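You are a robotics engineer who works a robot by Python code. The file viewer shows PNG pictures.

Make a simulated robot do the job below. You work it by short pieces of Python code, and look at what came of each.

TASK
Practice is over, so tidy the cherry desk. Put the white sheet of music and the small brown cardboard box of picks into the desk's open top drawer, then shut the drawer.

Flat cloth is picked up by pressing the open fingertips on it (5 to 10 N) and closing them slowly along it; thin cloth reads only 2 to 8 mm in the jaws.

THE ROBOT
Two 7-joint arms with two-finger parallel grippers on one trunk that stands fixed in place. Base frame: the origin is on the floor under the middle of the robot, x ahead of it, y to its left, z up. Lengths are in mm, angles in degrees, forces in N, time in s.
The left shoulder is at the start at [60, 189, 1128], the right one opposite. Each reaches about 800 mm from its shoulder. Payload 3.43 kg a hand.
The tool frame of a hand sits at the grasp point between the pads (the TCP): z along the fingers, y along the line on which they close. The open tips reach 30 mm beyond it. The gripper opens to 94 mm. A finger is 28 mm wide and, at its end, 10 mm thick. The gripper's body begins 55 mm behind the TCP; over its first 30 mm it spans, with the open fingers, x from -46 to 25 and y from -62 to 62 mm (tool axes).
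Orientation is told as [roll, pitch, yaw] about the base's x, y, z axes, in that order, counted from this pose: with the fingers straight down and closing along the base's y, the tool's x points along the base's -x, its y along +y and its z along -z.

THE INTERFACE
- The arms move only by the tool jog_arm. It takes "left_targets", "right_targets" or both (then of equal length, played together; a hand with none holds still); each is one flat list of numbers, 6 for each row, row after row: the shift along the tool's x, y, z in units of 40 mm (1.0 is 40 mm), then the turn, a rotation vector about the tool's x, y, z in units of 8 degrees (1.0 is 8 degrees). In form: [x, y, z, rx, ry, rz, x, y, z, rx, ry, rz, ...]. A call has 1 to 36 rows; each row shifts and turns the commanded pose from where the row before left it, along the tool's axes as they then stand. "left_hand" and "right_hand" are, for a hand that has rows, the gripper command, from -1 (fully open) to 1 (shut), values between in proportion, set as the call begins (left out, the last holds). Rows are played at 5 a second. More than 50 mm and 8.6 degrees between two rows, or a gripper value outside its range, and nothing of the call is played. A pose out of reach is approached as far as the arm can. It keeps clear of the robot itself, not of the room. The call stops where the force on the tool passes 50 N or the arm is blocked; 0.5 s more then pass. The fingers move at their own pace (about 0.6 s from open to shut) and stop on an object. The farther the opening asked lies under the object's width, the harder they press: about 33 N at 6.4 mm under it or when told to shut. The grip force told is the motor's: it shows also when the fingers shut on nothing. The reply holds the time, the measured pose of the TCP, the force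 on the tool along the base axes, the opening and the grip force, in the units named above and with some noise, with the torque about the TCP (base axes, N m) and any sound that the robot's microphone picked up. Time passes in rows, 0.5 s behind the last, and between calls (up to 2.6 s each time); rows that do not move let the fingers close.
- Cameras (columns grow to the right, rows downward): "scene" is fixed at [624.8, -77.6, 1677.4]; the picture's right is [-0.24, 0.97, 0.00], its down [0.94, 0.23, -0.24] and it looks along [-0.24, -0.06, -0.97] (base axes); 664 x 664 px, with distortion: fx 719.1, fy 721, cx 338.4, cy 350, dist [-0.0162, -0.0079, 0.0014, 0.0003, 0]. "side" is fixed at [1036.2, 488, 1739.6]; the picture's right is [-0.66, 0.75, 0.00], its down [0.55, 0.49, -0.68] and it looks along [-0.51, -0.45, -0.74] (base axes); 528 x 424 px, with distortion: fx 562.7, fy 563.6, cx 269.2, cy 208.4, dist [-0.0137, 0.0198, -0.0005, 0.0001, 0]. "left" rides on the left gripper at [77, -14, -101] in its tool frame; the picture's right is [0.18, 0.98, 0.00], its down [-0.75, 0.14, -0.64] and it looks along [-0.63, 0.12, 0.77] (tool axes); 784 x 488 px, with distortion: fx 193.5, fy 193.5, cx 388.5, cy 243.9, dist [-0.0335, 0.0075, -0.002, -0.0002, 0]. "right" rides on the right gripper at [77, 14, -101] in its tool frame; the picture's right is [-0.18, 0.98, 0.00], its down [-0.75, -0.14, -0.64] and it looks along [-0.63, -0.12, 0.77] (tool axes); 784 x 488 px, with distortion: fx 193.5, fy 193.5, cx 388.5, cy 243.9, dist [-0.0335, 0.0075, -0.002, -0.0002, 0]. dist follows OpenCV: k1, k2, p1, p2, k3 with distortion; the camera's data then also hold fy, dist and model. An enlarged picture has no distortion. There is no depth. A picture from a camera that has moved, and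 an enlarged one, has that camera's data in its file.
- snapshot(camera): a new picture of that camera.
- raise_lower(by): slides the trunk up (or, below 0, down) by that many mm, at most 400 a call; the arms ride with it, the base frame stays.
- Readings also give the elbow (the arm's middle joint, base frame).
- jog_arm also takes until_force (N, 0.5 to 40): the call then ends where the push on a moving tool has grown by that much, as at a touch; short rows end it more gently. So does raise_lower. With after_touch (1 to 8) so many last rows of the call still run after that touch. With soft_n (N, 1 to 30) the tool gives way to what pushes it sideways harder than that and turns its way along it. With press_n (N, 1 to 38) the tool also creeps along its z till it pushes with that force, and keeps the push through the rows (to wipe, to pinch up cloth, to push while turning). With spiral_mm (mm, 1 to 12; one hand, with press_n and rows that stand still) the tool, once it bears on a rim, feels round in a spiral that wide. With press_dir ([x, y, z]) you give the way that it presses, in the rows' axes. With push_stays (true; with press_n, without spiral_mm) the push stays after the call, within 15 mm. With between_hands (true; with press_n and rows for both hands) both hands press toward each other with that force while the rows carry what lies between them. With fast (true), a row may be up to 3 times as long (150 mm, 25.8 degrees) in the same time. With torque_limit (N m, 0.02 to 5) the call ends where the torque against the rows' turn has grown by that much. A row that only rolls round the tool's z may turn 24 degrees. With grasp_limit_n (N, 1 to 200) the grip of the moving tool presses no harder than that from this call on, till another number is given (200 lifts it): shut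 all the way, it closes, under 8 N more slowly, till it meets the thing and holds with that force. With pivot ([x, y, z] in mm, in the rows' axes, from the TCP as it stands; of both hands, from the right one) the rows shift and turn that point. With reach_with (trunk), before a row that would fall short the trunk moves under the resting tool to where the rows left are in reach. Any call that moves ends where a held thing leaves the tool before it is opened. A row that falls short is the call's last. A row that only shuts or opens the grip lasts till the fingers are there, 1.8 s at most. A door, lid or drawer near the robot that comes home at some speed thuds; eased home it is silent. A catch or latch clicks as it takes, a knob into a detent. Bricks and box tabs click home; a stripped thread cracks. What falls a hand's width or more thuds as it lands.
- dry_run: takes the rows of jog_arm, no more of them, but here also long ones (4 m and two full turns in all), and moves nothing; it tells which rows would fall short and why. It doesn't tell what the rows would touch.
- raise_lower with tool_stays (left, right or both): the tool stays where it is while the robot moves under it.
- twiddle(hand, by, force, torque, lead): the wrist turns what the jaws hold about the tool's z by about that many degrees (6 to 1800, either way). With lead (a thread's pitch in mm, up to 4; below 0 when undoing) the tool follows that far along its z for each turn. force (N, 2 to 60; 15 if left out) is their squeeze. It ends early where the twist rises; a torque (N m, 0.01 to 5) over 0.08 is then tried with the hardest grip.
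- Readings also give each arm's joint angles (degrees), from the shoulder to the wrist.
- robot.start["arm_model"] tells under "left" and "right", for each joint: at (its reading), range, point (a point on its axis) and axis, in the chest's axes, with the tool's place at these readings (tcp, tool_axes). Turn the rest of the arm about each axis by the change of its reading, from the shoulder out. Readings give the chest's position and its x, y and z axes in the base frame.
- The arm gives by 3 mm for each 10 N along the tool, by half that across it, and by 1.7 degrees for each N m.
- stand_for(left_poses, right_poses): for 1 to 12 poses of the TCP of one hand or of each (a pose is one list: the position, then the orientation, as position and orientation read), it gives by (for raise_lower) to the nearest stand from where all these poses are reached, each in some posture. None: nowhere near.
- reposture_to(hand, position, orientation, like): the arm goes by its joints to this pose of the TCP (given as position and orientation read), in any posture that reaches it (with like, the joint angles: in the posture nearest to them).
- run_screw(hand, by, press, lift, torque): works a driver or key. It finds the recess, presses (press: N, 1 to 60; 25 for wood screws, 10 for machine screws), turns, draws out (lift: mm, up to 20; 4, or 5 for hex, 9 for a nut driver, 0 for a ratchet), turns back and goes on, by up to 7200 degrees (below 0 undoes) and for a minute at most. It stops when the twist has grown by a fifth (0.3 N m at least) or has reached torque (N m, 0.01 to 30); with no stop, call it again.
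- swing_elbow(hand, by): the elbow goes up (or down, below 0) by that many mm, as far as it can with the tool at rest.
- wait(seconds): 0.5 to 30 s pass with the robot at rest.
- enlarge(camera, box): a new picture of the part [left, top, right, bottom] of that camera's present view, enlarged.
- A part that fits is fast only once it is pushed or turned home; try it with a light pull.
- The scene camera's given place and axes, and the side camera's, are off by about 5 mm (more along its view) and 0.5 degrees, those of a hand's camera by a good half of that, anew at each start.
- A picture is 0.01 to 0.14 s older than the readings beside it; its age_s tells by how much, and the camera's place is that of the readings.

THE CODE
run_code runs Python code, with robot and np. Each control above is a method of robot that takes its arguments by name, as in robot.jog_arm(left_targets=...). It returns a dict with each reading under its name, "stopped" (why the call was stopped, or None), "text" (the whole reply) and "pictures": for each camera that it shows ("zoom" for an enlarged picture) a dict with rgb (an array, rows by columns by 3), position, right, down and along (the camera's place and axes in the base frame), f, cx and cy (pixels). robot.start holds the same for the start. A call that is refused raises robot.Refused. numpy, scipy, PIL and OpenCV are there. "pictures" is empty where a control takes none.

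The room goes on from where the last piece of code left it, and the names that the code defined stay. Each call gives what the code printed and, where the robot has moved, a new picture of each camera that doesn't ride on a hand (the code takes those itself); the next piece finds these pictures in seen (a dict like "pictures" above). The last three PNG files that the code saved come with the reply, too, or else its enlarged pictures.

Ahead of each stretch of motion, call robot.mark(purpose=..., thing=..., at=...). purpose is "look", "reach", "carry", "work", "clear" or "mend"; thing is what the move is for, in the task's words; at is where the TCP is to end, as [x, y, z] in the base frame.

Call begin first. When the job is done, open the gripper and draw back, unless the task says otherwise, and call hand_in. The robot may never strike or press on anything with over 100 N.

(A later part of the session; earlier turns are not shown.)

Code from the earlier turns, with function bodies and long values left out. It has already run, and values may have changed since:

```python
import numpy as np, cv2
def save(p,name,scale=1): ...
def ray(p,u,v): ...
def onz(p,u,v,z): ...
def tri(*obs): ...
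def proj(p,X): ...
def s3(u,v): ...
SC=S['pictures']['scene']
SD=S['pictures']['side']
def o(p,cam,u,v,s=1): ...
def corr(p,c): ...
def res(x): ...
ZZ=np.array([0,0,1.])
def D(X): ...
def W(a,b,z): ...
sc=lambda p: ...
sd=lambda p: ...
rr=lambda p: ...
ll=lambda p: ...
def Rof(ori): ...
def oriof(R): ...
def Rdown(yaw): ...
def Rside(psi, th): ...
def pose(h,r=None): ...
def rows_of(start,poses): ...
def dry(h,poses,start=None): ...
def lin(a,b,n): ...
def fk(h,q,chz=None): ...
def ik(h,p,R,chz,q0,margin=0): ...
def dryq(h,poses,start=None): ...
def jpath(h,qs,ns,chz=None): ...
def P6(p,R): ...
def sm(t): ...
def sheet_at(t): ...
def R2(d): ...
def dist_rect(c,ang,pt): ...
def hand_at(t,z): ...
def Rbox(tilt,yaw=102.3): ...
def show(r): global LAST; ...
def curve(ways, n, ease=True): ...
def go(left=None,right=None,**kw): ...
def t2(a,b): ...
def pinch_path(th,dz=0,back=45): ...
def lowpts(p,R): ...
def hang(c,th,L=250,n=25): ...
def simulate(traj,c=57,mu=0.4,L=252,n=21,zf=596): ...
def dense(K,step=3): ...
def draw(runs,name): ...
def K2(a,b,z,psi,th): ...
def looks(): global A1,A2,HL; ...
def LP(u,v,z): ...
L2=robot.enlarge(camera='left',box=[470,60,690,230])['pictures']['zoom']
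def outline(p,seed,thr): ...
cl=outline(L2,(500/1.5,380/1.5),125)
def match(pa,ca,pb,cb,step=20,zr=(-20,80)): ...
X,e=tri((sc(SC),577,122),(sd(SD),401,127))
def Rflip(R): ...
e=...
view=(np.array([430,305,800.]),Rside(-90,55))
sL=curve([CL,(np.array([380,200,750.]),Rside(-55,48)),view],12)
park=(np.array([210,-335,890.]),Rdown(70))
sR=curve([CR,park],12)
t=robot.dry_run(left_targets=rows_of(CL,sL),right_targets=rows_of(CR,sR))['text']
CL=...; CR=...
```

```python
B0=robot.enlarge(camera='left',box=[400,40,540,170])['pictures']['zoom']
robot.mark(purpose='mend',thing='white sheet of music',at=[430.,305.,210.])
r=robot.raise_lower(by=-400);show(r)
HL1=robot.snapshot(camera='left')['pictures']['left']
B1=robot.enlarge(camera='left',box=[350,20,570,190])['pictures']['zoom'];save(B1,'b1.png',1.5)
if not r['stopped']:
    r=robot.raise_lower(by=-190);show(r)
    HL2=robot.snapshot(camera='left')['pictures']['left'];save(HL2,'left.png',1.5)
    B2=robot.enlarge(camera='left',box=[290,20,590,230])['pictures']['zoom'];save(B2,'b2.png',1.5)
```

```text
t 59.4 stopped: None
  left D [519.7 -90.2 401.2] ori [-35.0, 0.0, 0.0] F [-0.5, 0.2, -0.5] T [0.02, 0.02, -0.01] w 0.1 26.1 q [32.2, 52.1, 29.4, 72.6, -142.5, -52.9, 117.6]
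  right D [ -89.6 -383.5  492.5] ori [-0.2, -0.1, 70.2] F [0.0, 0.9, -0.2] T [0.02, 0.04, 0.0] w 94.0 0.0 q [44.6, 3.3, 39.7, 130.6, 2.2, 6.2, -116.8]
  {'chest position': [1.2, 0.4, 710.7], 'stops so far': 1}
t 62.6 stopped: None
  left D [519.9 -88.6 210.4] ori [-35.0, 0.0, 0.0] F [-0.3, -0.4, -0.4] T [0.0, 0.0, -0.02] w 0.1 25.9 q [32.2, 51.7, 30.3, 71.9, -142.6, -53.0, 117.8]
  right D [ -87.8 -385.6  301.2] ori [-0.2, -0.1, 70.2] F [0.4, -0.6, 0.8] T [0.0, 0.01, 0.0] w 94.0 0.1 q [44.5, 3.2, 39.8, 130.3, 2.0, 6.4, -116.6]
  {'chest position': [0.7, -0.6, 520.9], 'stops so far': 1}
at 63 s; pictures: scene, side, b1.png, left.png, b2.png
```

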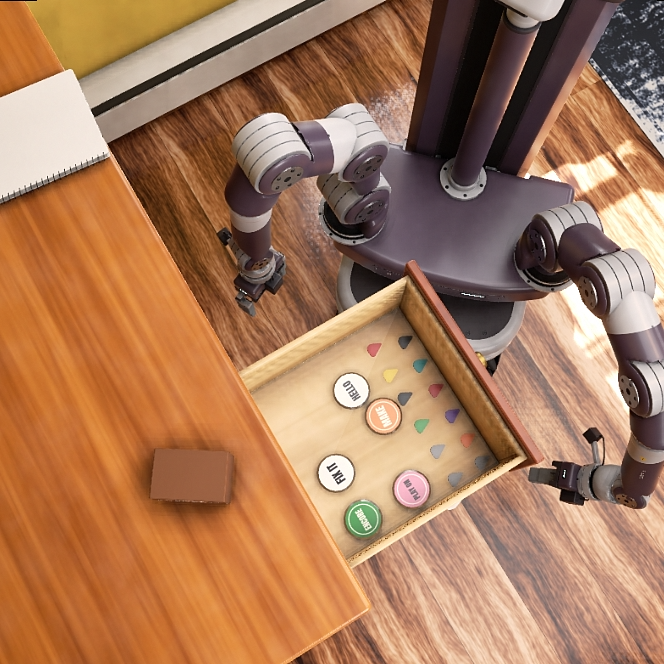

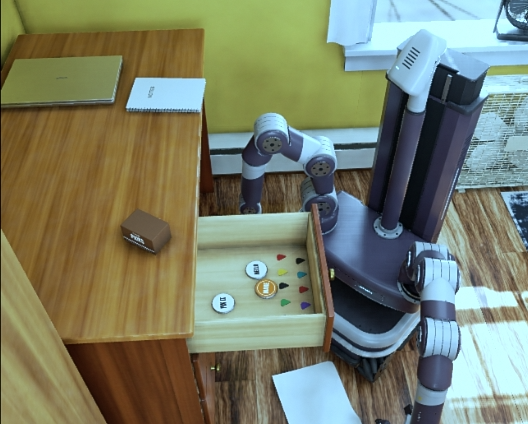

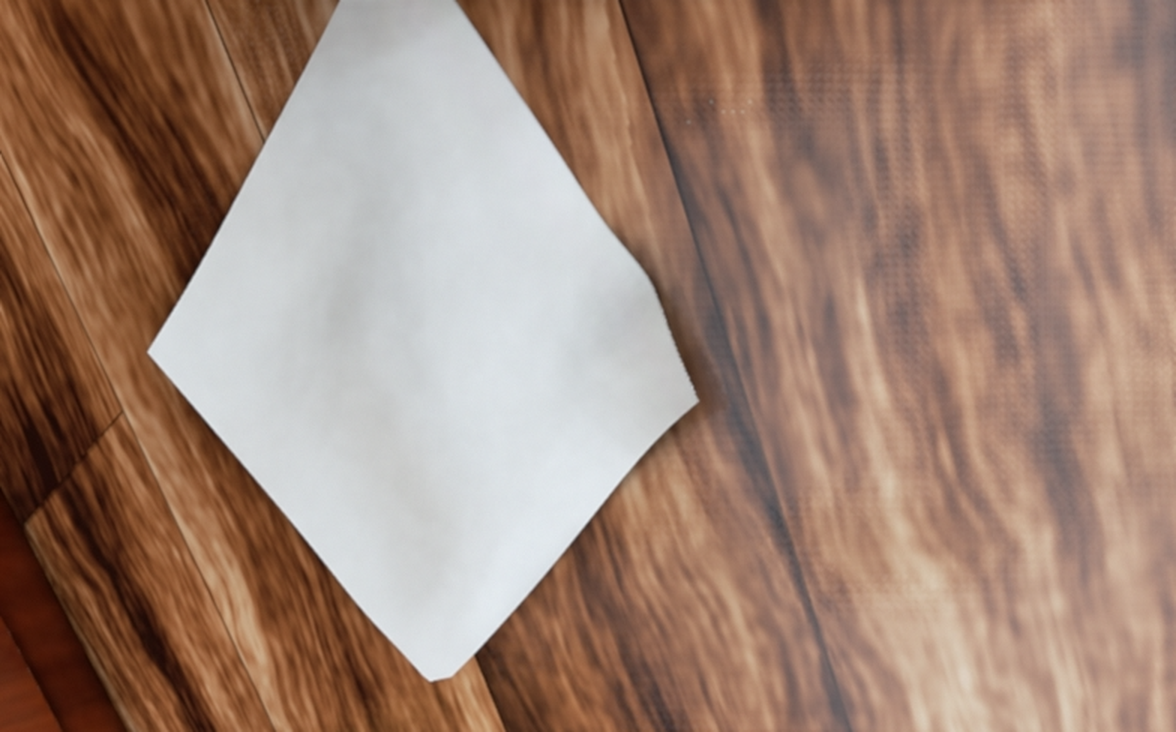

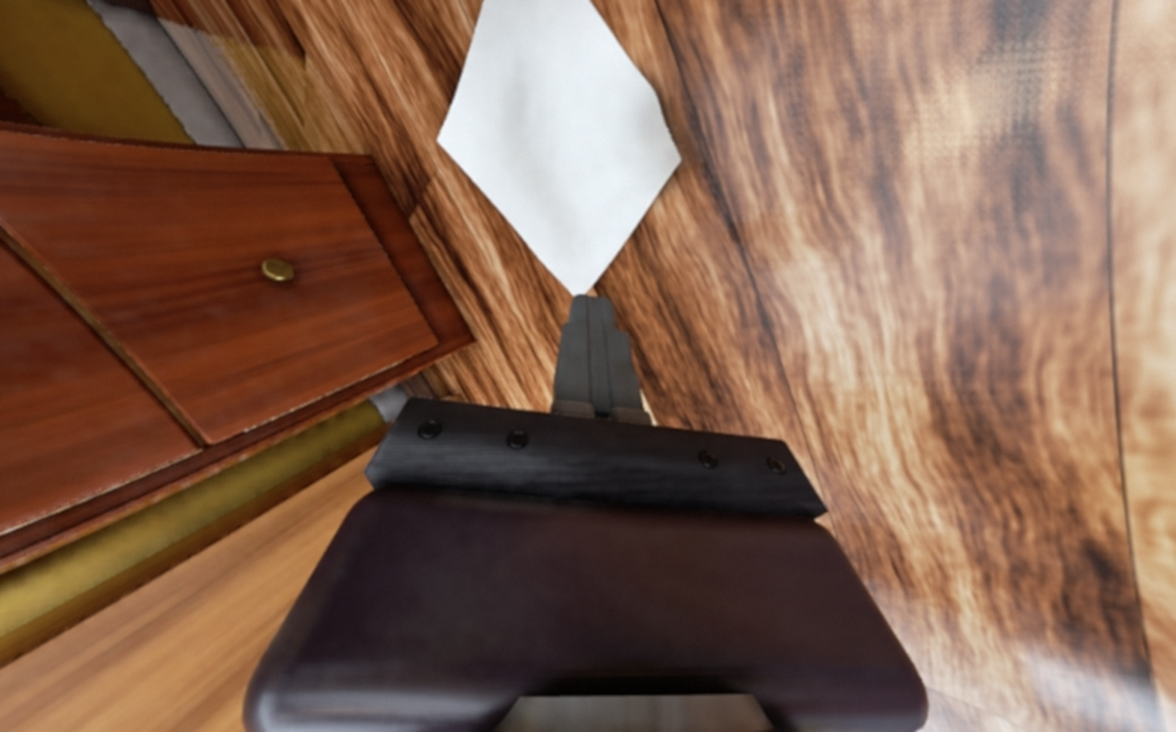

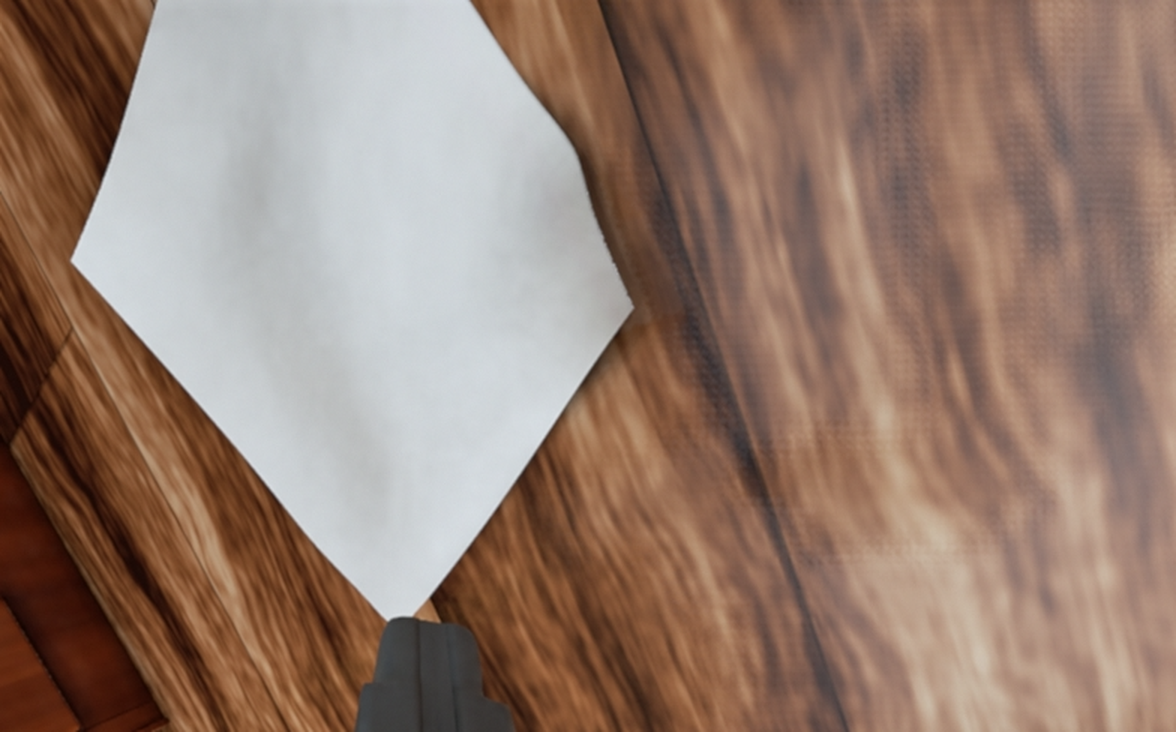

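```python
CL=(view[0]-ZZ*590,view[1]);CR=(park[0]-ZZ*590,park[1])
def T3(*o_): 
    X,e=tri(*[(p,u/1.5,v/1.5) for p,u,v in o_]);return X,e
for f in (lambda p:p,ll):
    print('c3',T3((f(L2),460,646),(f(B1),699,402),(f(B2),634,308)))
    print('c1',T3((f(L2),451,132),(f(B1),147,352),(f(B2),71,261)))
    print('c4a',T3((f(L2),232,523),(f(B1),432,682)))
    print('kink',T3((f(L2),545,575),(f(B1),650,278),(f(B2),577,152)))
    print('floor joint',T3((f(L2),390,95),(f(B1),122,412),(f(B2),73,328)))
c2_=outline(B2,(400/1.5,300/1.5),150)
c2_=c2_[(c2_[:,1]>3)&(c2_[:,0]>400/1.5)]
for P,d,g in match(B2,c2_,L2,cl,14,(-10,70)): print(P,round(d,1),g and (int(g[0]),int(g[1])))
HR=robot.snapshot(camera='right')['pictures']['right'];save(HR,'right.png',1.5)
```

```text
c3 (array([358.4, 257.2,  29.2]), [1.1, 1.1, 0.1])
c1 (array([400.5, -77.1,  17.2]), [0.5, 1.1, 0.6])
c4a (array([532.5, 159.9, -15.7]), [0.6, 0.6])
kink (array([320.3, 210.7,   7.1]), [1.2, 1.1, 0.3])
floor joint (array([ 440.3, -115.8,   -4.6]), [0.5, 1.0, 0.5])
c3 (array([359.1, 259.1,  30.9]), [2.0, 1.3, 0.7])
c1 (array([400.9, -75.2,  17.4]), [1.4, 1.3, 0.6])
c4a (array([533.5, 161.7, -14.5]), [1.2, 1.2])
kink (array([321.2, 212.8,   8.7]), [1.9, 1.3, 0.7])
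floor joint (array([ 440.6, -113.9,   -4.3]), [1.5, 1.3, 0.6])
[518.7 173.4   3. ] 0.3 (1, 4)
[513.3 178.7  -9. ] 0.4 (-10, -6)
[497.5 186.2  -9. ] 0.1 (-10, -7)
[482.7 193.2  -9. ] 0.4 (-10, -6)
[468.3 199.9  -7. ] 0.3 (-10, -5)
[455.6 205.6  -8. ] 0.5 (-9, -6)
[443.3 211.   -7. ] 0.4 (-9, -5)
[432.2 215.   -7. ] 0.1 (-9, -5)
[409.2 242.6  48. ] 0.2 (-10, 60)
[407.1 232.5  16. ] 0.3 (-9, 64)
[397.8 236.9  19. ] 0.0 (-4, 67)
[392.2 232.   -3. ] 0.2 (-5, 49)
[383.2 236.9   2. ] 0.1 (0, 29)
[374.7 242.3   9. ] 0.4 (7, 11)
[366.4 250.1  22. ] 0.3 (20, 23)
[359.4 255.   29. ] 0.1 (27, 31)
[354.2 249.9  26. ] 0.2 (24, 30)
[349.3 244.5  26. ] 0.2 (22, 30)
[344.4 238.2  24. ] 0.1 (21, 29)
[339.4 232.   22. ] 0.3 (21, 27)
[334.3 225.4  18. ] 0.3 (17, 23)
[328.8 218.4  12. ] 0.0 (7, 17)
[322.5 209.1   0. ] 0.1 (-9, 5)
[316.4 198.  -10. ] 0.4 (-10, -3)
[311.5 190.4 -10. ] 1.1 (-10, -10)
[306.6 181.6 -10. ] 1.1 (-10, -10)
[301.8 172.8 -10. ] 1.1 (-10, -10)
[297.  164.7 -10. ] 0.7 (-10, -8)
[292.1 157.2 -10. ] 1.4 None
[287.2 149.8 -10. ] 1.6 None
at 63 s; pictures: right.png
```

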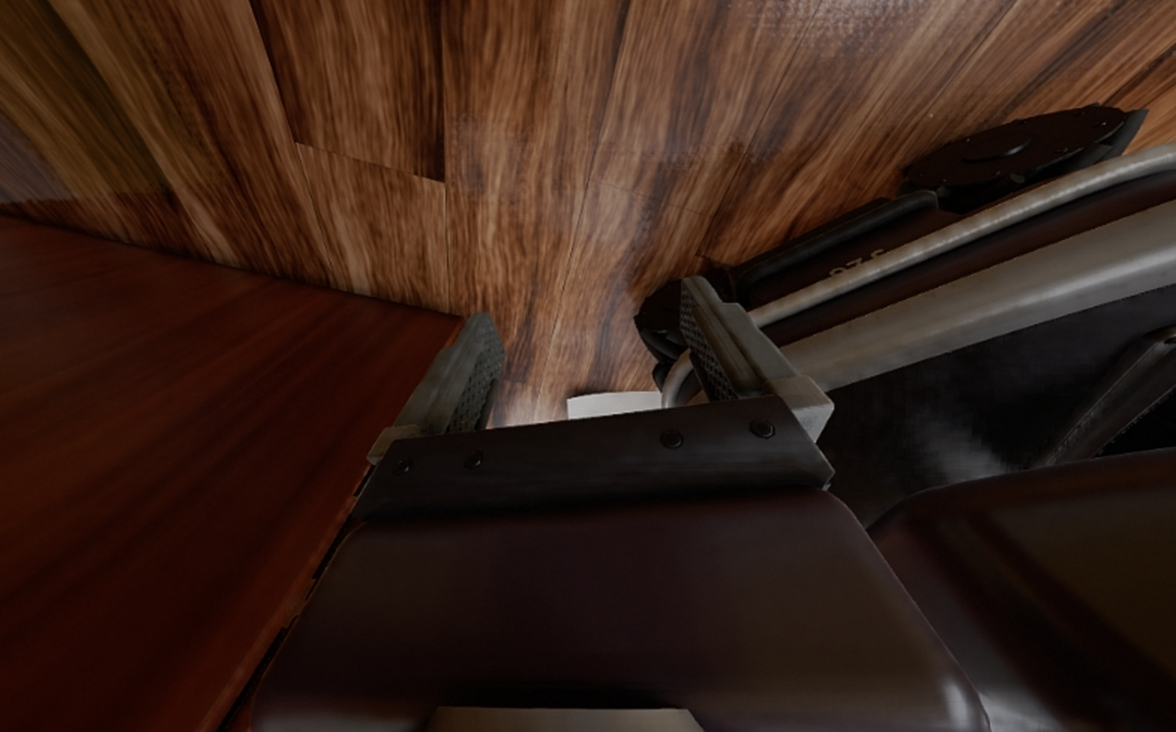

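```python
Pc=np.array([358.5,256,34.]);Rf=Rside(-72,42)
tip=Pc+26*Rf[:,2]-6*Rf[:,1];gp=tip-30*Rf[:,2];pre=gp-50*Rf[:,2]
print(gp,pre,'lower tip z',(tip+25*Rf[:,1])[2],'body low',(gp-55*Rf[:,2]+62*Rf[:,1])[2])
seg=curve([CL,(pre+np.array([15,5,45]),Rside(-77,46)),(pre,Rf)],9)
t=dryq('left',seg+[(gp,Rf),(gp+ZZ*100,Rf)],CL);print(t)
if 'every row' in t:
    robot.mark(purpose='mend',thing='white sheet of music',at=[float(x) for x in gp])
    r=go(left=seg,ls=CL,left_hand=0.36);print(r['left_position'])
    CL=seg[-1] if not r['stopped'] else pose('left')
    HL3=robot.snapshot(camera='left')['pictures']['left'];save(HL3,'left.png',1.5)
    B3=robot.enlarge(camera='left',box=[280,110,520,290])['pictures']['zoom'];save(B3,'b3.png',1.5)
```

```text
[358.8 255.   41.1] [347.3 290.3  74.6] lower tip z 2.4828525505991905 body low 31.86259554843855
every row is in reach
t 65.4 stopped: None
  left D [449.9 -40.7  75.5] ori [-47.9, 0.2, 18.1] F [0.9, -0.7, -0.7] T [0.0, 0.02, -0.02] w 30.0 0.1 q [45.6, 71.8, 39.6, 63.8, -121.3, -50.3, 95.8]
  right D [ -88.  -384.   300.5] ori [-0.2, -0.1, 70.2] F [-0.4, -0.6, 1.4] T [-0.02, 0.02, 0.03] w 94.0 0.0 q [44.6, 3.2, 40.0, 130.3, 2.2, 6.3, -116.9]
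  {"left joints allow a turn about the tool's z of": [290.0, -80.0], 'chest position': [0.6, -0.5, 520.9], 'stops so far': 1}
[346.9, 289.3, 75.5]
at 65 s; pictures: scene, side, left.png, b3.png
```

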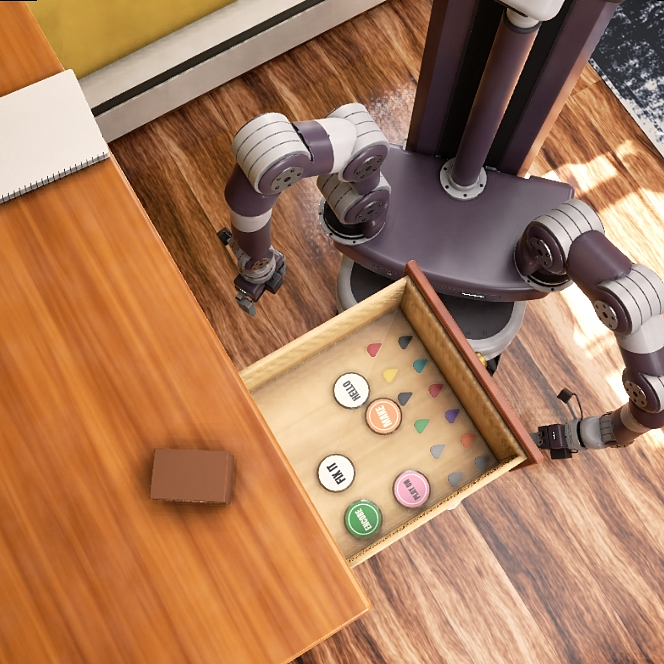

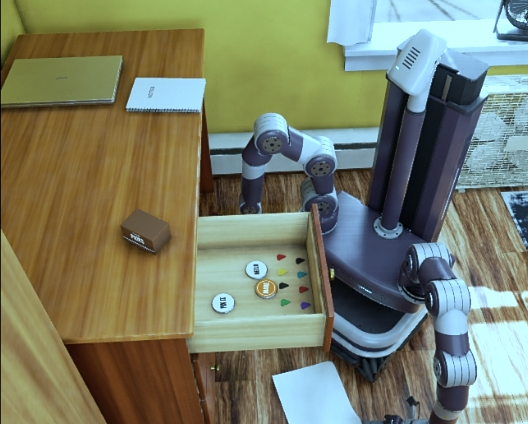

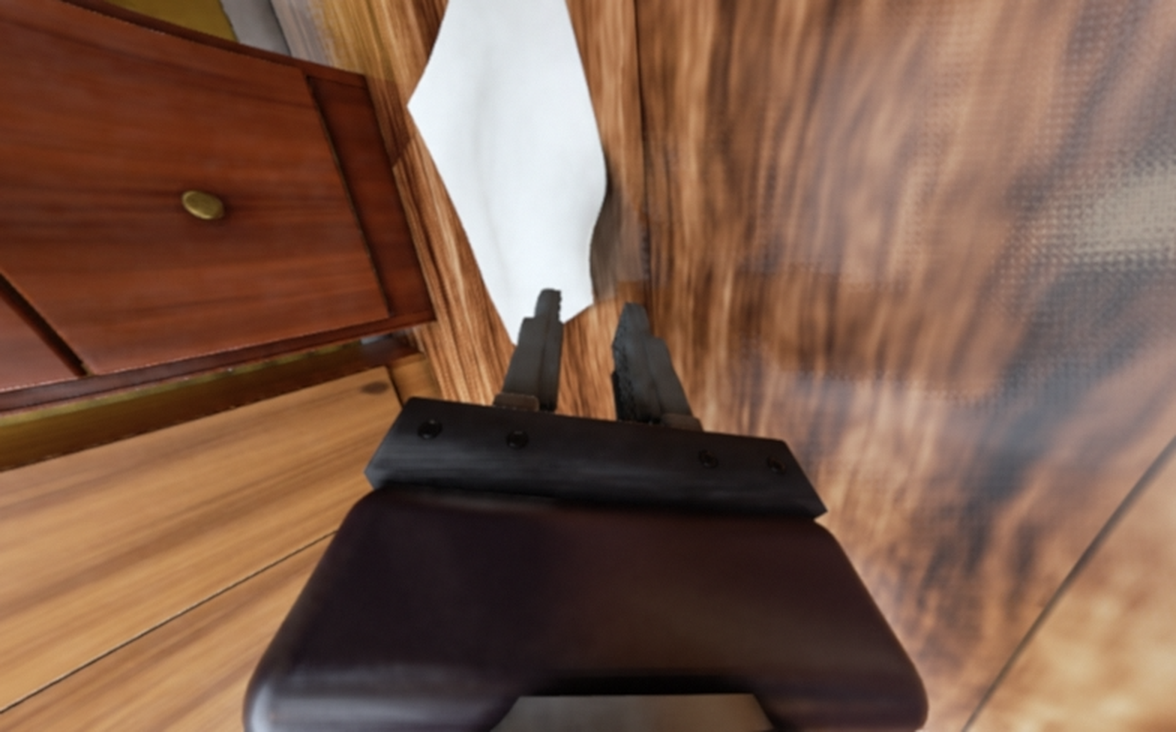

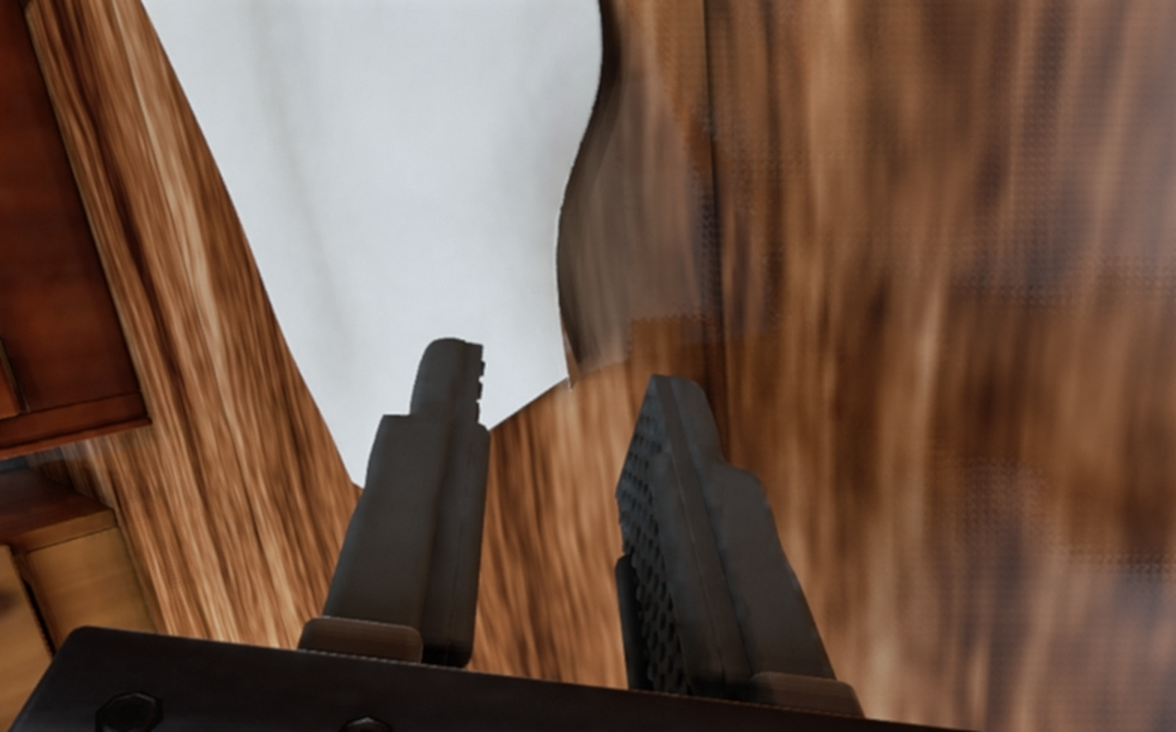

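```python
p,R=pose('left')
X,e=T3((B3,571,390),(B2,634,308),(B1,699,402));print('c3',X,e,'tool',R.T@(X-p))
X,e=T3((B3,571,390),(B2,634,308));print('c3',X,e,'tool',R.T@(X-p))
for q in [(11,-15,30),(11,15,30),(-11,15,30),(11,25,30)]:
    print(q,proj(B3,p+R@np.array(q,float))[0]*1.5)
cb2=outline(B2,(400/1.5,300/1.5),150)
side=np.array([(571,390),(566,350),(559,300),(557,250),(566,200),(582,140),(597,90),(602,40)])/1.5
end=np.array([(555,386),(530,403),(492,429)])/1.5
for nm,c in (('side',side),('end',end)):
    for P,d,g in match(B3,c,B2,cb2,1,(-8,60)): print(nm,P,round(d,1),g and (int(g[0]),int(g[1])),'tool',R.T@(P-gp))
```

```text
c3 [357.5 259.4  39.2] [1.2, 1.2, 0.3] tool [-0.9  5.7 47.8]
c3 [357.8 259.2  38.8] [1.2, 1.2] tool [-1.1  5.8 48.3]
(11, -15, 30) [481.5 367. ]
(11, 15, 30) [639.9 393.9]
(-11, 15, 30) [611.4 487.7]
(11, 25, 30) [691.  402.5]
side [366.6 252.2  29. ] 0.0 (20, 40) tool [-6.6  5.6 11.9]
side [351.7 252.   39. ] 0.2 (39, 39) tool [7.7 1.1 2. ]
side [344.8 244.5  39. ] 0.5 (38, 39) tool [16.6 -2.1  5.6]
side [338.6 237.   37. ] 0.5 (37, 37) tool [24.8 -4.1 10.8]
side [333.2 229.1  31. ] 0.5 (31, 32) tool [32.4 -3.6 19.3]
side [325.5 220.9  24. ] 0.6 (23, 24) tool [42.2 -2.  28. ]
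side [320.3 211.8  15. ] 0.2 (15, 16) tool [50.   0.  39.2]
side [315.3 201.8   8. ] 0.5 (8, 9) tool [57.8 -0.1 49.8]
end [355.  257.7  45. ] 0.3 (-8, 45) tool [ 2.8 -0.4 -5.3]
end [416.8 220.4  -8. ] 0.3 (-8, 55) tool [-44.5   2.2  70.6]
end [438.  212.6  -7. ] 0.4 (-8, 0) tool [-62.3  -8.   80.3]
at 65 s; pictures: none, as the robot has not moved
```

```python
gp2=gp+ZZ*1.0
robot.mark(purpose='mend',thing='white sheet of music',at=[float(x) for x in gp2])
r=go(left=lin(CL,(gp2,Rf),5),ls=CL,until_force=4);print(r['left_position'])
CL=(gp2,Rf) if not r['stopped'] else pose('left')
B4=robot.enlarge(camera='left',box=[280,110,520,290])['pictures']['zoom'];save(B4,'b4.png',1.5)
```

```text
t 67.9 stopped: None
  left D [434.5 -73.   41.9] ori [-47.9, 0.2, 18.1] F [0.2, 0.5, -0.5] T [0.02, 0.04, 0.0] w 30.0 0.1 q [39.9, 78.2, 39.7, 59.2, -114.4, -49.1, 93.9]
  right D [ -88.  -384.1  300.4] ori [-0.2, -0.1, 70.2] F [0.3, -0.2, -0.6] T [0.0, 0.01, 0.0] w 94.0 0.1 q [44.6, 3.3, 40.0, 130.3, 2.2, 6.3, -116.9]
  {"left joints allow a turn about the tool's z of": [280.0, -80.0], 'chest position': [0.6, -0.5, 520.9], 'stops so far': 1}
[358.9, 255.6, 41.9]
at 68 s; pictures: scene, side, b4.png
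```

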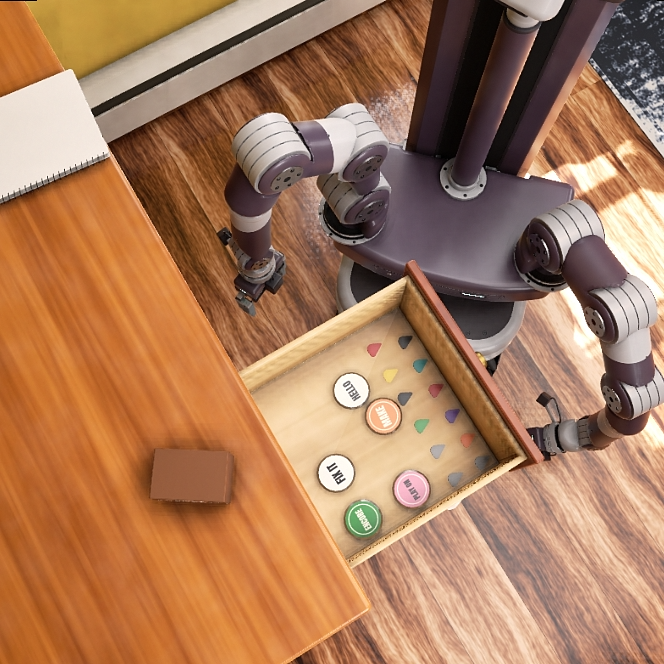

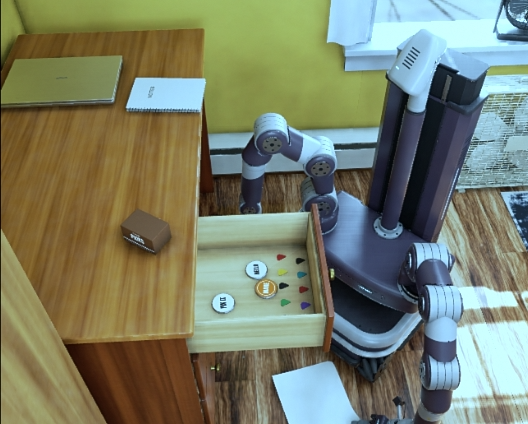

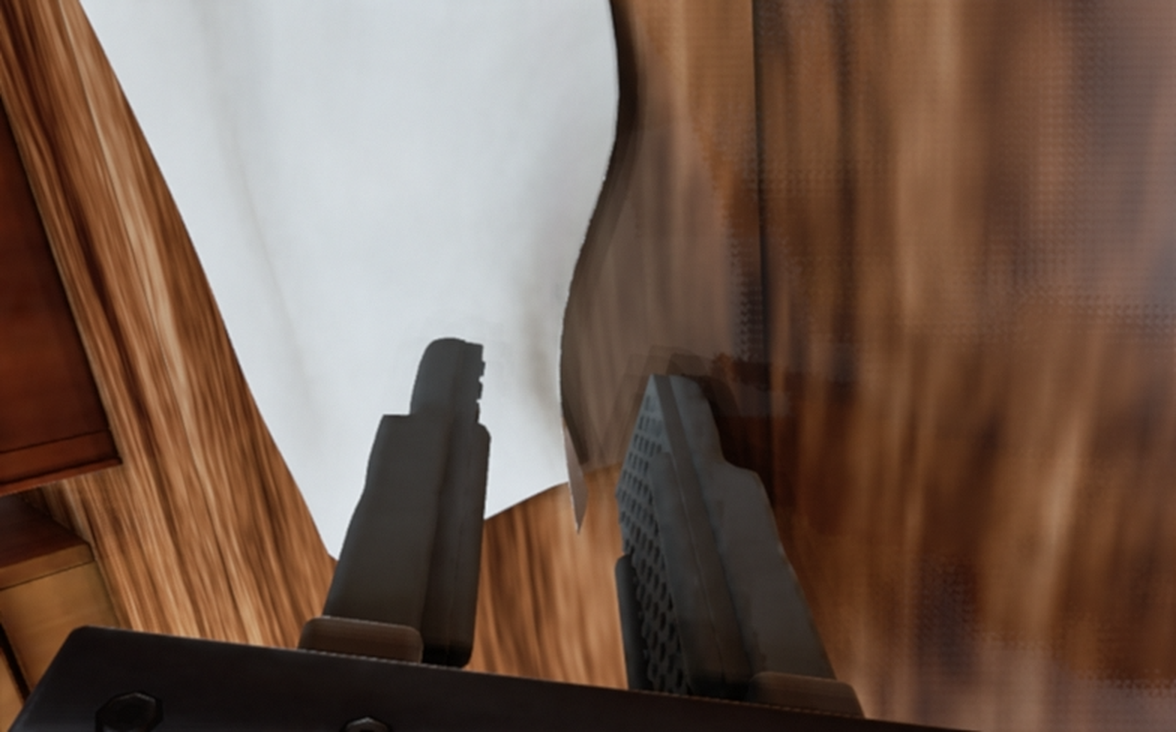

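```python
r=go(left=[CL]*4,ls=CL,left_hand=1)
chz=r['chest position'][2];q0=np.array(r['left_joint angles'])
def Rzx(az,pitch,xaz):
    z=np.array([np.cos(np.radians(az))*np.cos(np.radians(pitch)),np.sin(np.radians(az))*np.cos(np.radians(pitch)),-np.sin(np.radians(pitch))])
    x=np.array([np.cos(np.radians(xaz)),np.sin(np.radians(xaz)),0]);x-=z*(x@z);x/=np.linalg.norm(x)
    return np.stack([x,np.cross(z,x),z],1)
def azS(p): return np.degrees(np.arctan2(p[1]-189,p[0]-60))
w1=np.array([385,272,110.]);w2=np.array([425,292,200.]);w3=np.array([440,300,300.]);w4=np.array([440,300,420.])
ways=[CL,(w1,Rzx(-45,60,197)),(w2,Rzx(azS(w2),64,195)),(w3,Rzx(azS(w3),76,192)),(w4,Rzx(azS(w4),86,185))]
lift=curve(ways,20)
print(dryq('left',lift,CL))
q=q0
for p,R in lift:
    q,e,er=ik('left',p,R,chz,q);print(p.round(),q.round(),round(e,1))
B4=robot.enlarge(camera='left',box=[280,110,520,290])['pictures']['zoom'];save(B4,'b4.png',1.5)
```

```text
t 69.0 stopped: None
  left D [434.6 -73.1  42.1] ori [-47.9, 0.3, 18.1] F [0.0, 0.4, -0.3] T [-0.03, -0.03, 0.0] w 1.6 33.5 q [39.9, 78.2, 39.6, 59.2, -114.5, -49.1, 94.0]
  right D [ -88.  -384.   300.4] ori [-0.2, -0.1, 70.2] F [-0.9, 0.1, -0.4] T [-0.02, -0.03, -0.02] w 94.0 0.2 q [44.6, 3.3, 40.0, 130.3, 2.2, 6.3, -116.9]
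  {"left joints allow a turn about the tool's z of": [280.0, -80.0], 'chest position': [0.6, -0.6, 520.9], 'stops so far': 1}
every row is in reach
[361. 257.  48.] [  39.   88.   12.   83. -106.  -45.   84.] 0.0
[365. 260.  59.] [ 38.  84.  13.  88. -99. -41.  78.] 0.0
[370. 263.  73.] [ 37.  79.  15.  93. -90. -38.  70.] 0.0
[376. 266.  87.] [ 35.  74.  18.  96. -81. -36.  62.] 0.0
[381. 270. 101.] [ 33.  67.  24.  97. -71. -34.  55.] 0.0
[387. 273. 115.] [ 31.  58.  33.  96. -62. -31.  50.] 0.0
[394. 277. 128.] [ 28.  51.  40.  94. -54. -29.  44.] 0.0
[401. 280. 142.] [ 26.  46.  44.  94. -45. -27.  37.] 0.0
[408. 284. 155.] [ 23.  42.  45.  96. -33. -26.  27.] 0.0
[415. 287. 170.] [ 20.  39.  44.  98. -21. -25.  17.] 0.0
[421. 290. 187.] [ 18.  36.  44. 100.  -8. -25.   6.] 0.0
[427. 293. 208.] [ 16.  33.  42. 102.  -0. -22.  -1.] 0.0
[433. 296. 234.] [ 16.  30.  37. 105.  -0. -13.  -2.] 0.0
[437. 299. 265.] [ 16.  28.  31. 106.  -1.  -3.  -2.] 0.0
[440. 300. 295.] [ 16.  27.  24. 108.  -0.   6.  -4.] 0.0
[440. 300. 324.] [ 16.  26.  19. 110.   0.  14.  -6.] 0.0
[440. 300. 353.] [ 16.  25.  13. 110.   0.  22.  -8.] 0.0
[440. 300. 382.] [ 16.  24.   9. 110.   0.  30.  -9.] 0.0
[440. 300. 407.] [ 16.  23.   6. 109.   0.  37. -11.] 0.0
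[440. 300. 420.] [ 16.  23.   5. 108.  -0.  41. -11.] 0.0
at 69 s; pictures: scene, side, b4.png
```

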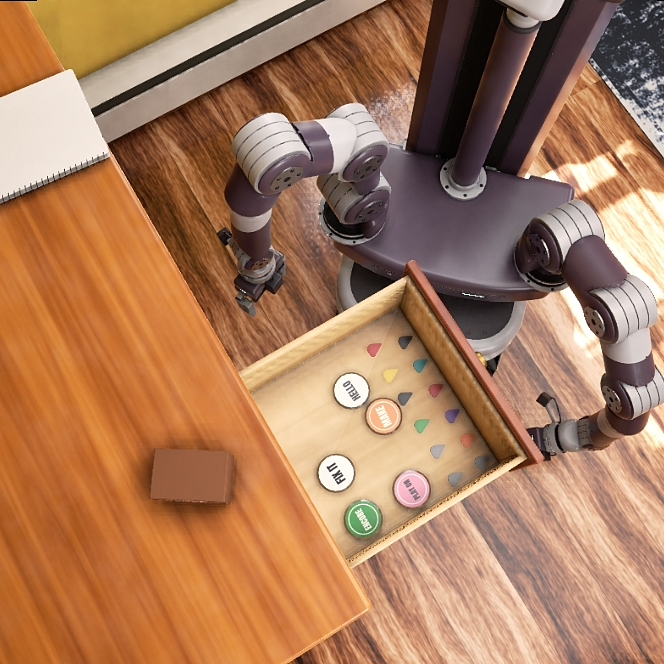

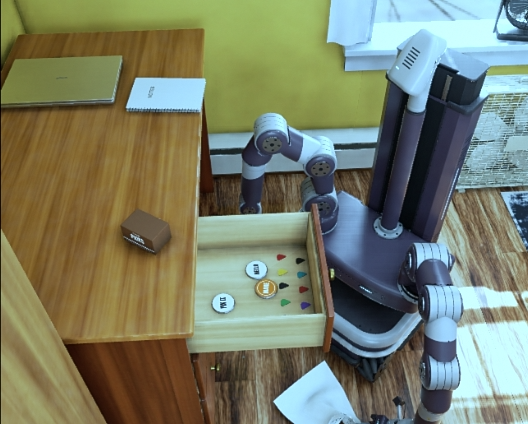

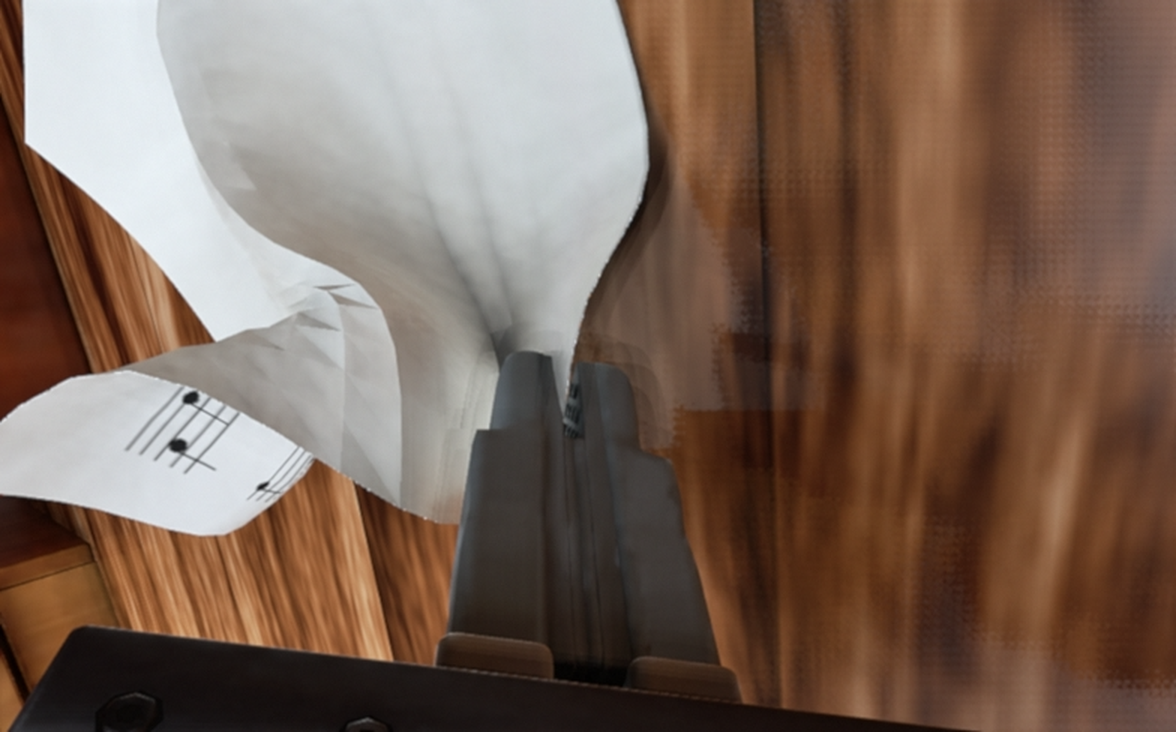

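```python
HL=robot.snapshot(camera='left')['pictures']['left'];save(HL,'left.png',1.5)
r=robot.wait(seconds=1.0);show(r)
HL=robot.snapshot(camera='left')['pictures']['left'];save(HL,'left2.png',1.5)
B4=robot.enlarge(camera='left',box=[280,110,520,290])['pictures']['zoom'];save(B4,'b4.png',1.5)
```

```text
t 70.0 stopped: None
  left D [434.6 -73.1  42.1] ori [-47.9, 0.3, 18.1] F [0.2, -0.3, 1.0] T [0.01, 0.01, -0.04] w 1.6 33.2 q [39.9, 78.2, 39.6, 59.2, -114.5, -49.1, 94.0]
  right D [ -88.  -384.   300.4] ori [-0.2, -0.1, 70.2] F [-0.2, -0.1, -1.0] T [-0.01, -0.01, -0.03] w 94.0 0.0 q [44.6, 3.3, 40.0, 130.3, 2.2, 6.3, -116.9]
  {'chest position': [0.6, -0.6, 520.9], 'stops so far': 1}
at 70 s; pictures: scene, side, left.png, left2.png, b4.png
```

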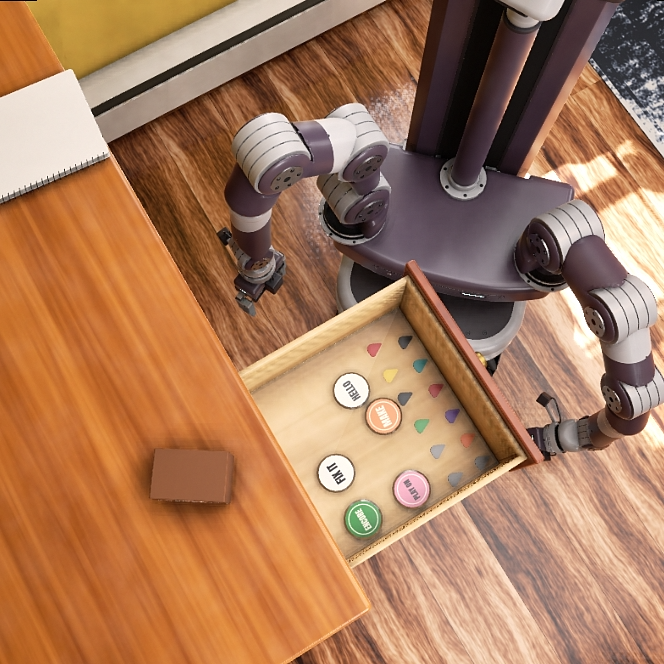

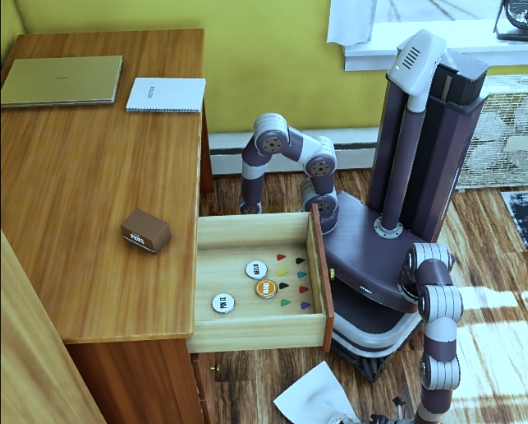

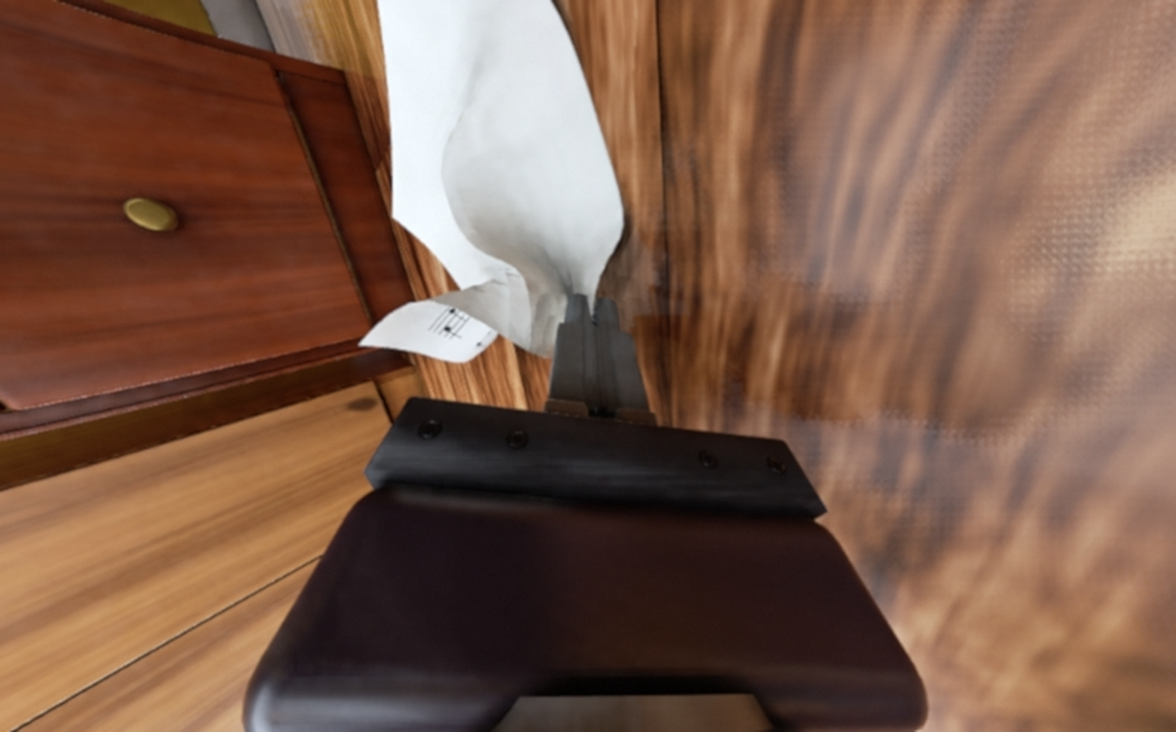

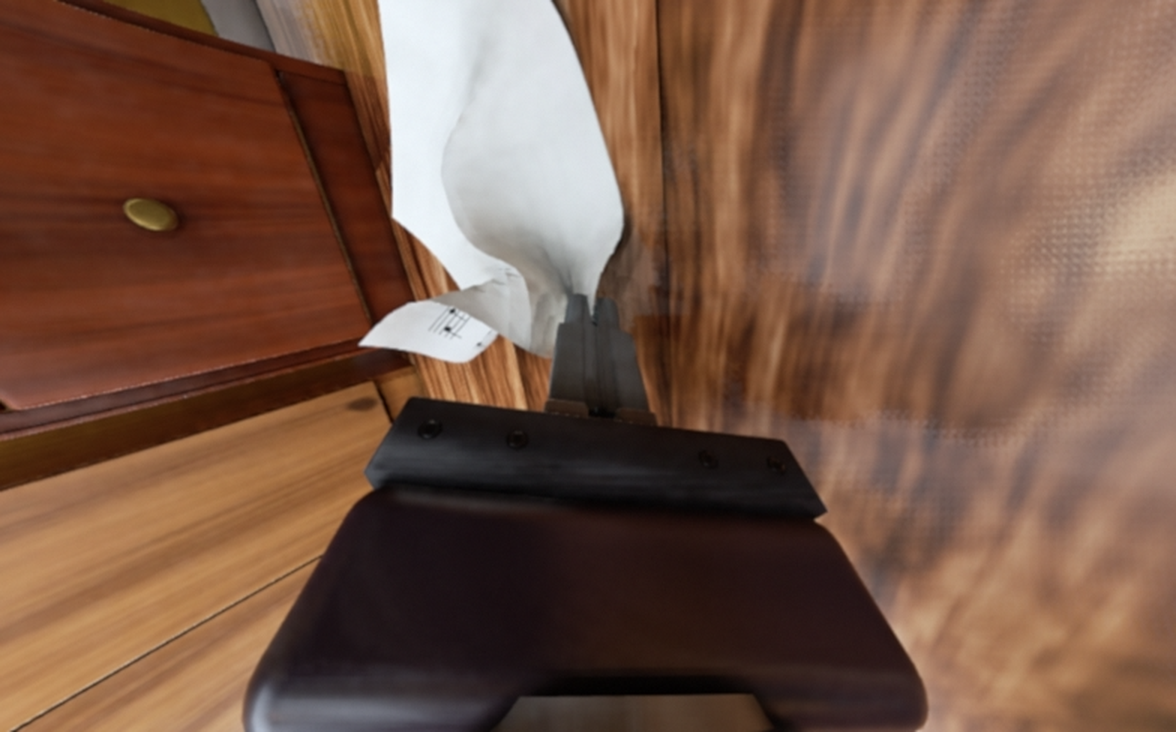

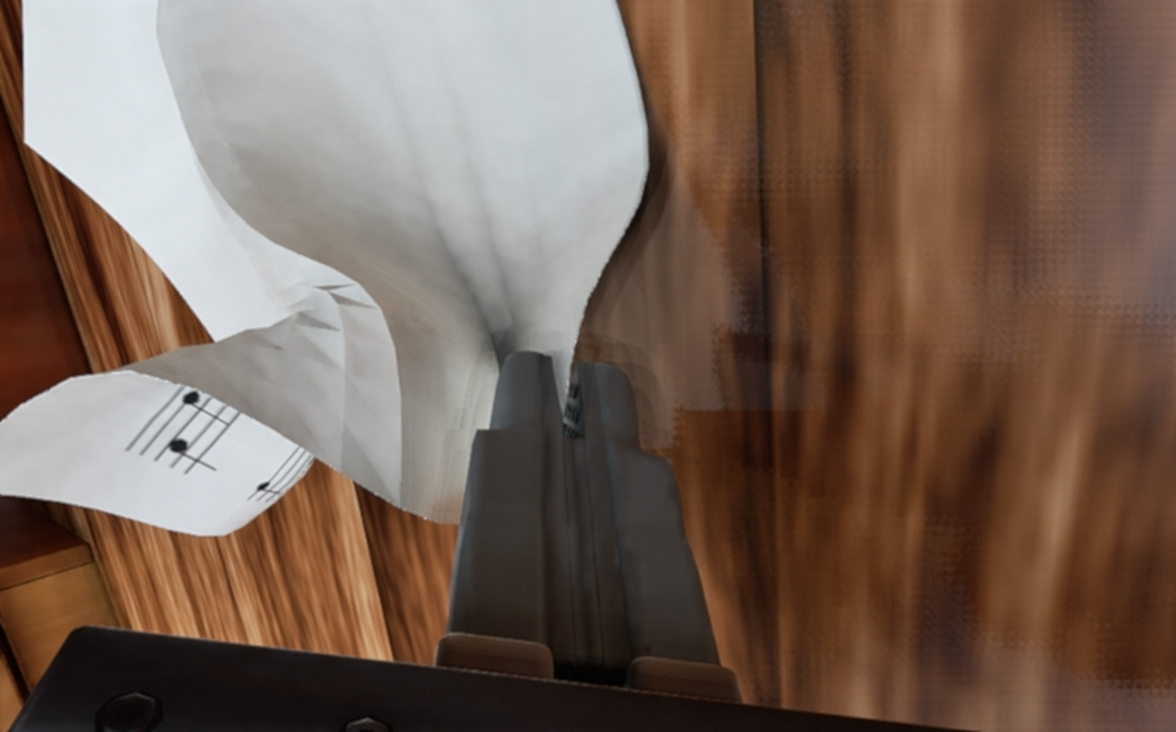

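```python
robot.mark(purpose='mend',thing='white sheet of music',at=[float(x) for x in lift[-1][0]])
r=go(left=lift,ls=CL);print(r['left_position'],D(r['left_elbow']))
CL=lift[-1] if not r['stopped'] else pose('left')
HL=robot.snapshot(camera='left')['pictures']['left'];save(HL,'left.png',1.5)
```

```text
t 74.6 stopped: None
  left D [ 522.5 -101.2  420.7] ori [0.9, -3.9, 5.1] F [0.5, -0.4, -0.9] T [-0.01, -0.02, 0.06] w 1.6 32.8 q [16.0, 3.4, 45.0, 81.5, -0.2, 46.0, -10.7]
  right D [ -88.1 -384.1  300.2] ori [-0.2, -0.1, 70.2] F [-0.2, -0.2, -0.4] T [0.01, 0.03, -0.03] w 94.0 0.2 q [44.6, -1.3, 50.5, 123.5, 2.0, 7.1, -116.6]
  {"left joints allow a turn about the tool's z of": [160.0, -180.0], 'chest position': [-0.1, 0.1, 534.9], 'stops so far': 1}
[441.0, 297.9, 420.7] [306.6  19.7 772.7]
at 75 s; pictures: scene, side, left.png
```

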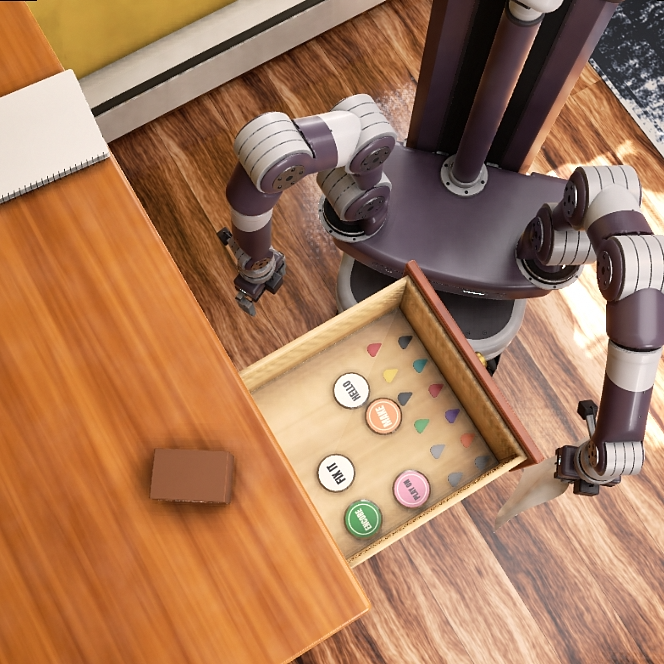

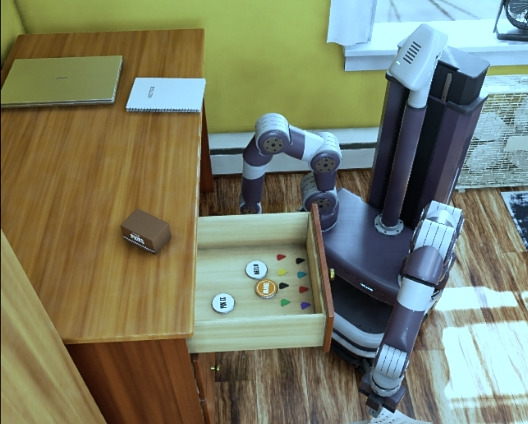

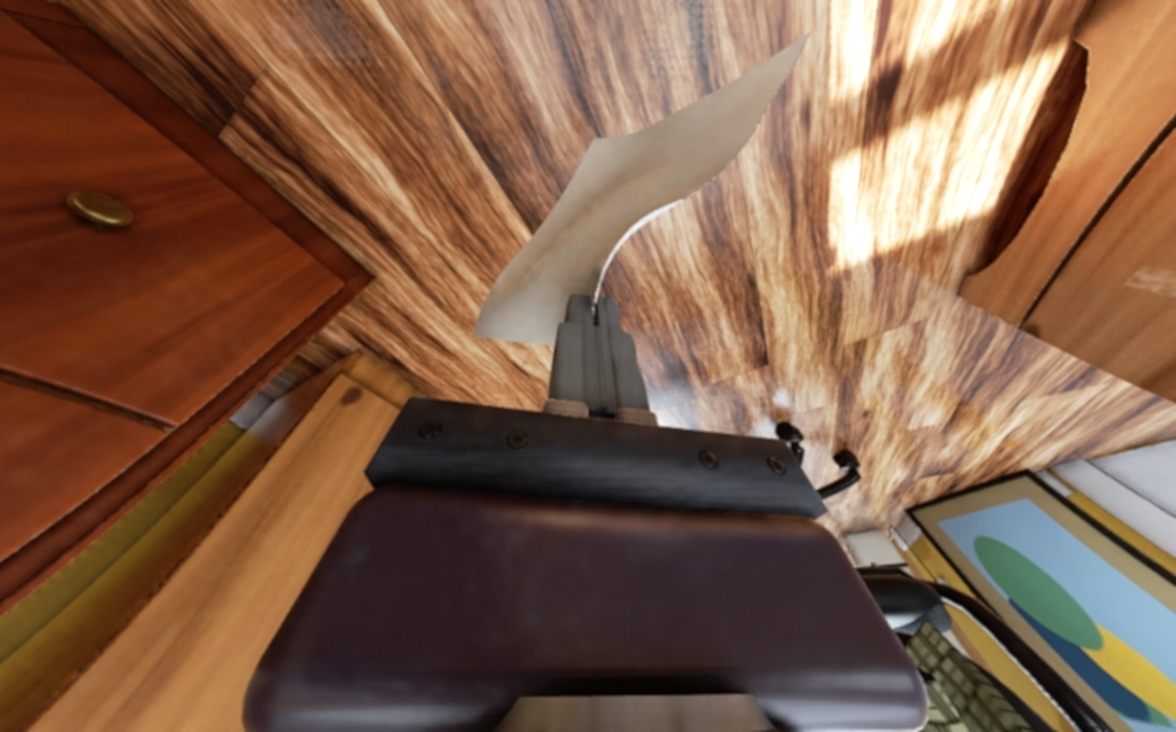

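```python
HL=robot.snapshot(camera='left')['pictures']['left'];save(HL,'left.png',1.5)
A1=robot.enlarge(camera='scene',box=[460,370,664,574])['pictures']['zoom'];save(A1,'a1.png',1.5)
print(tri((sc(seen['scene']),495,528),(HL,474/1.5,335/1.5)))
```

```text
(array([556.4, 215.3, 288.1]), [2.6, 2.6])
at 76 s; pictures: left.png, a1.png
```

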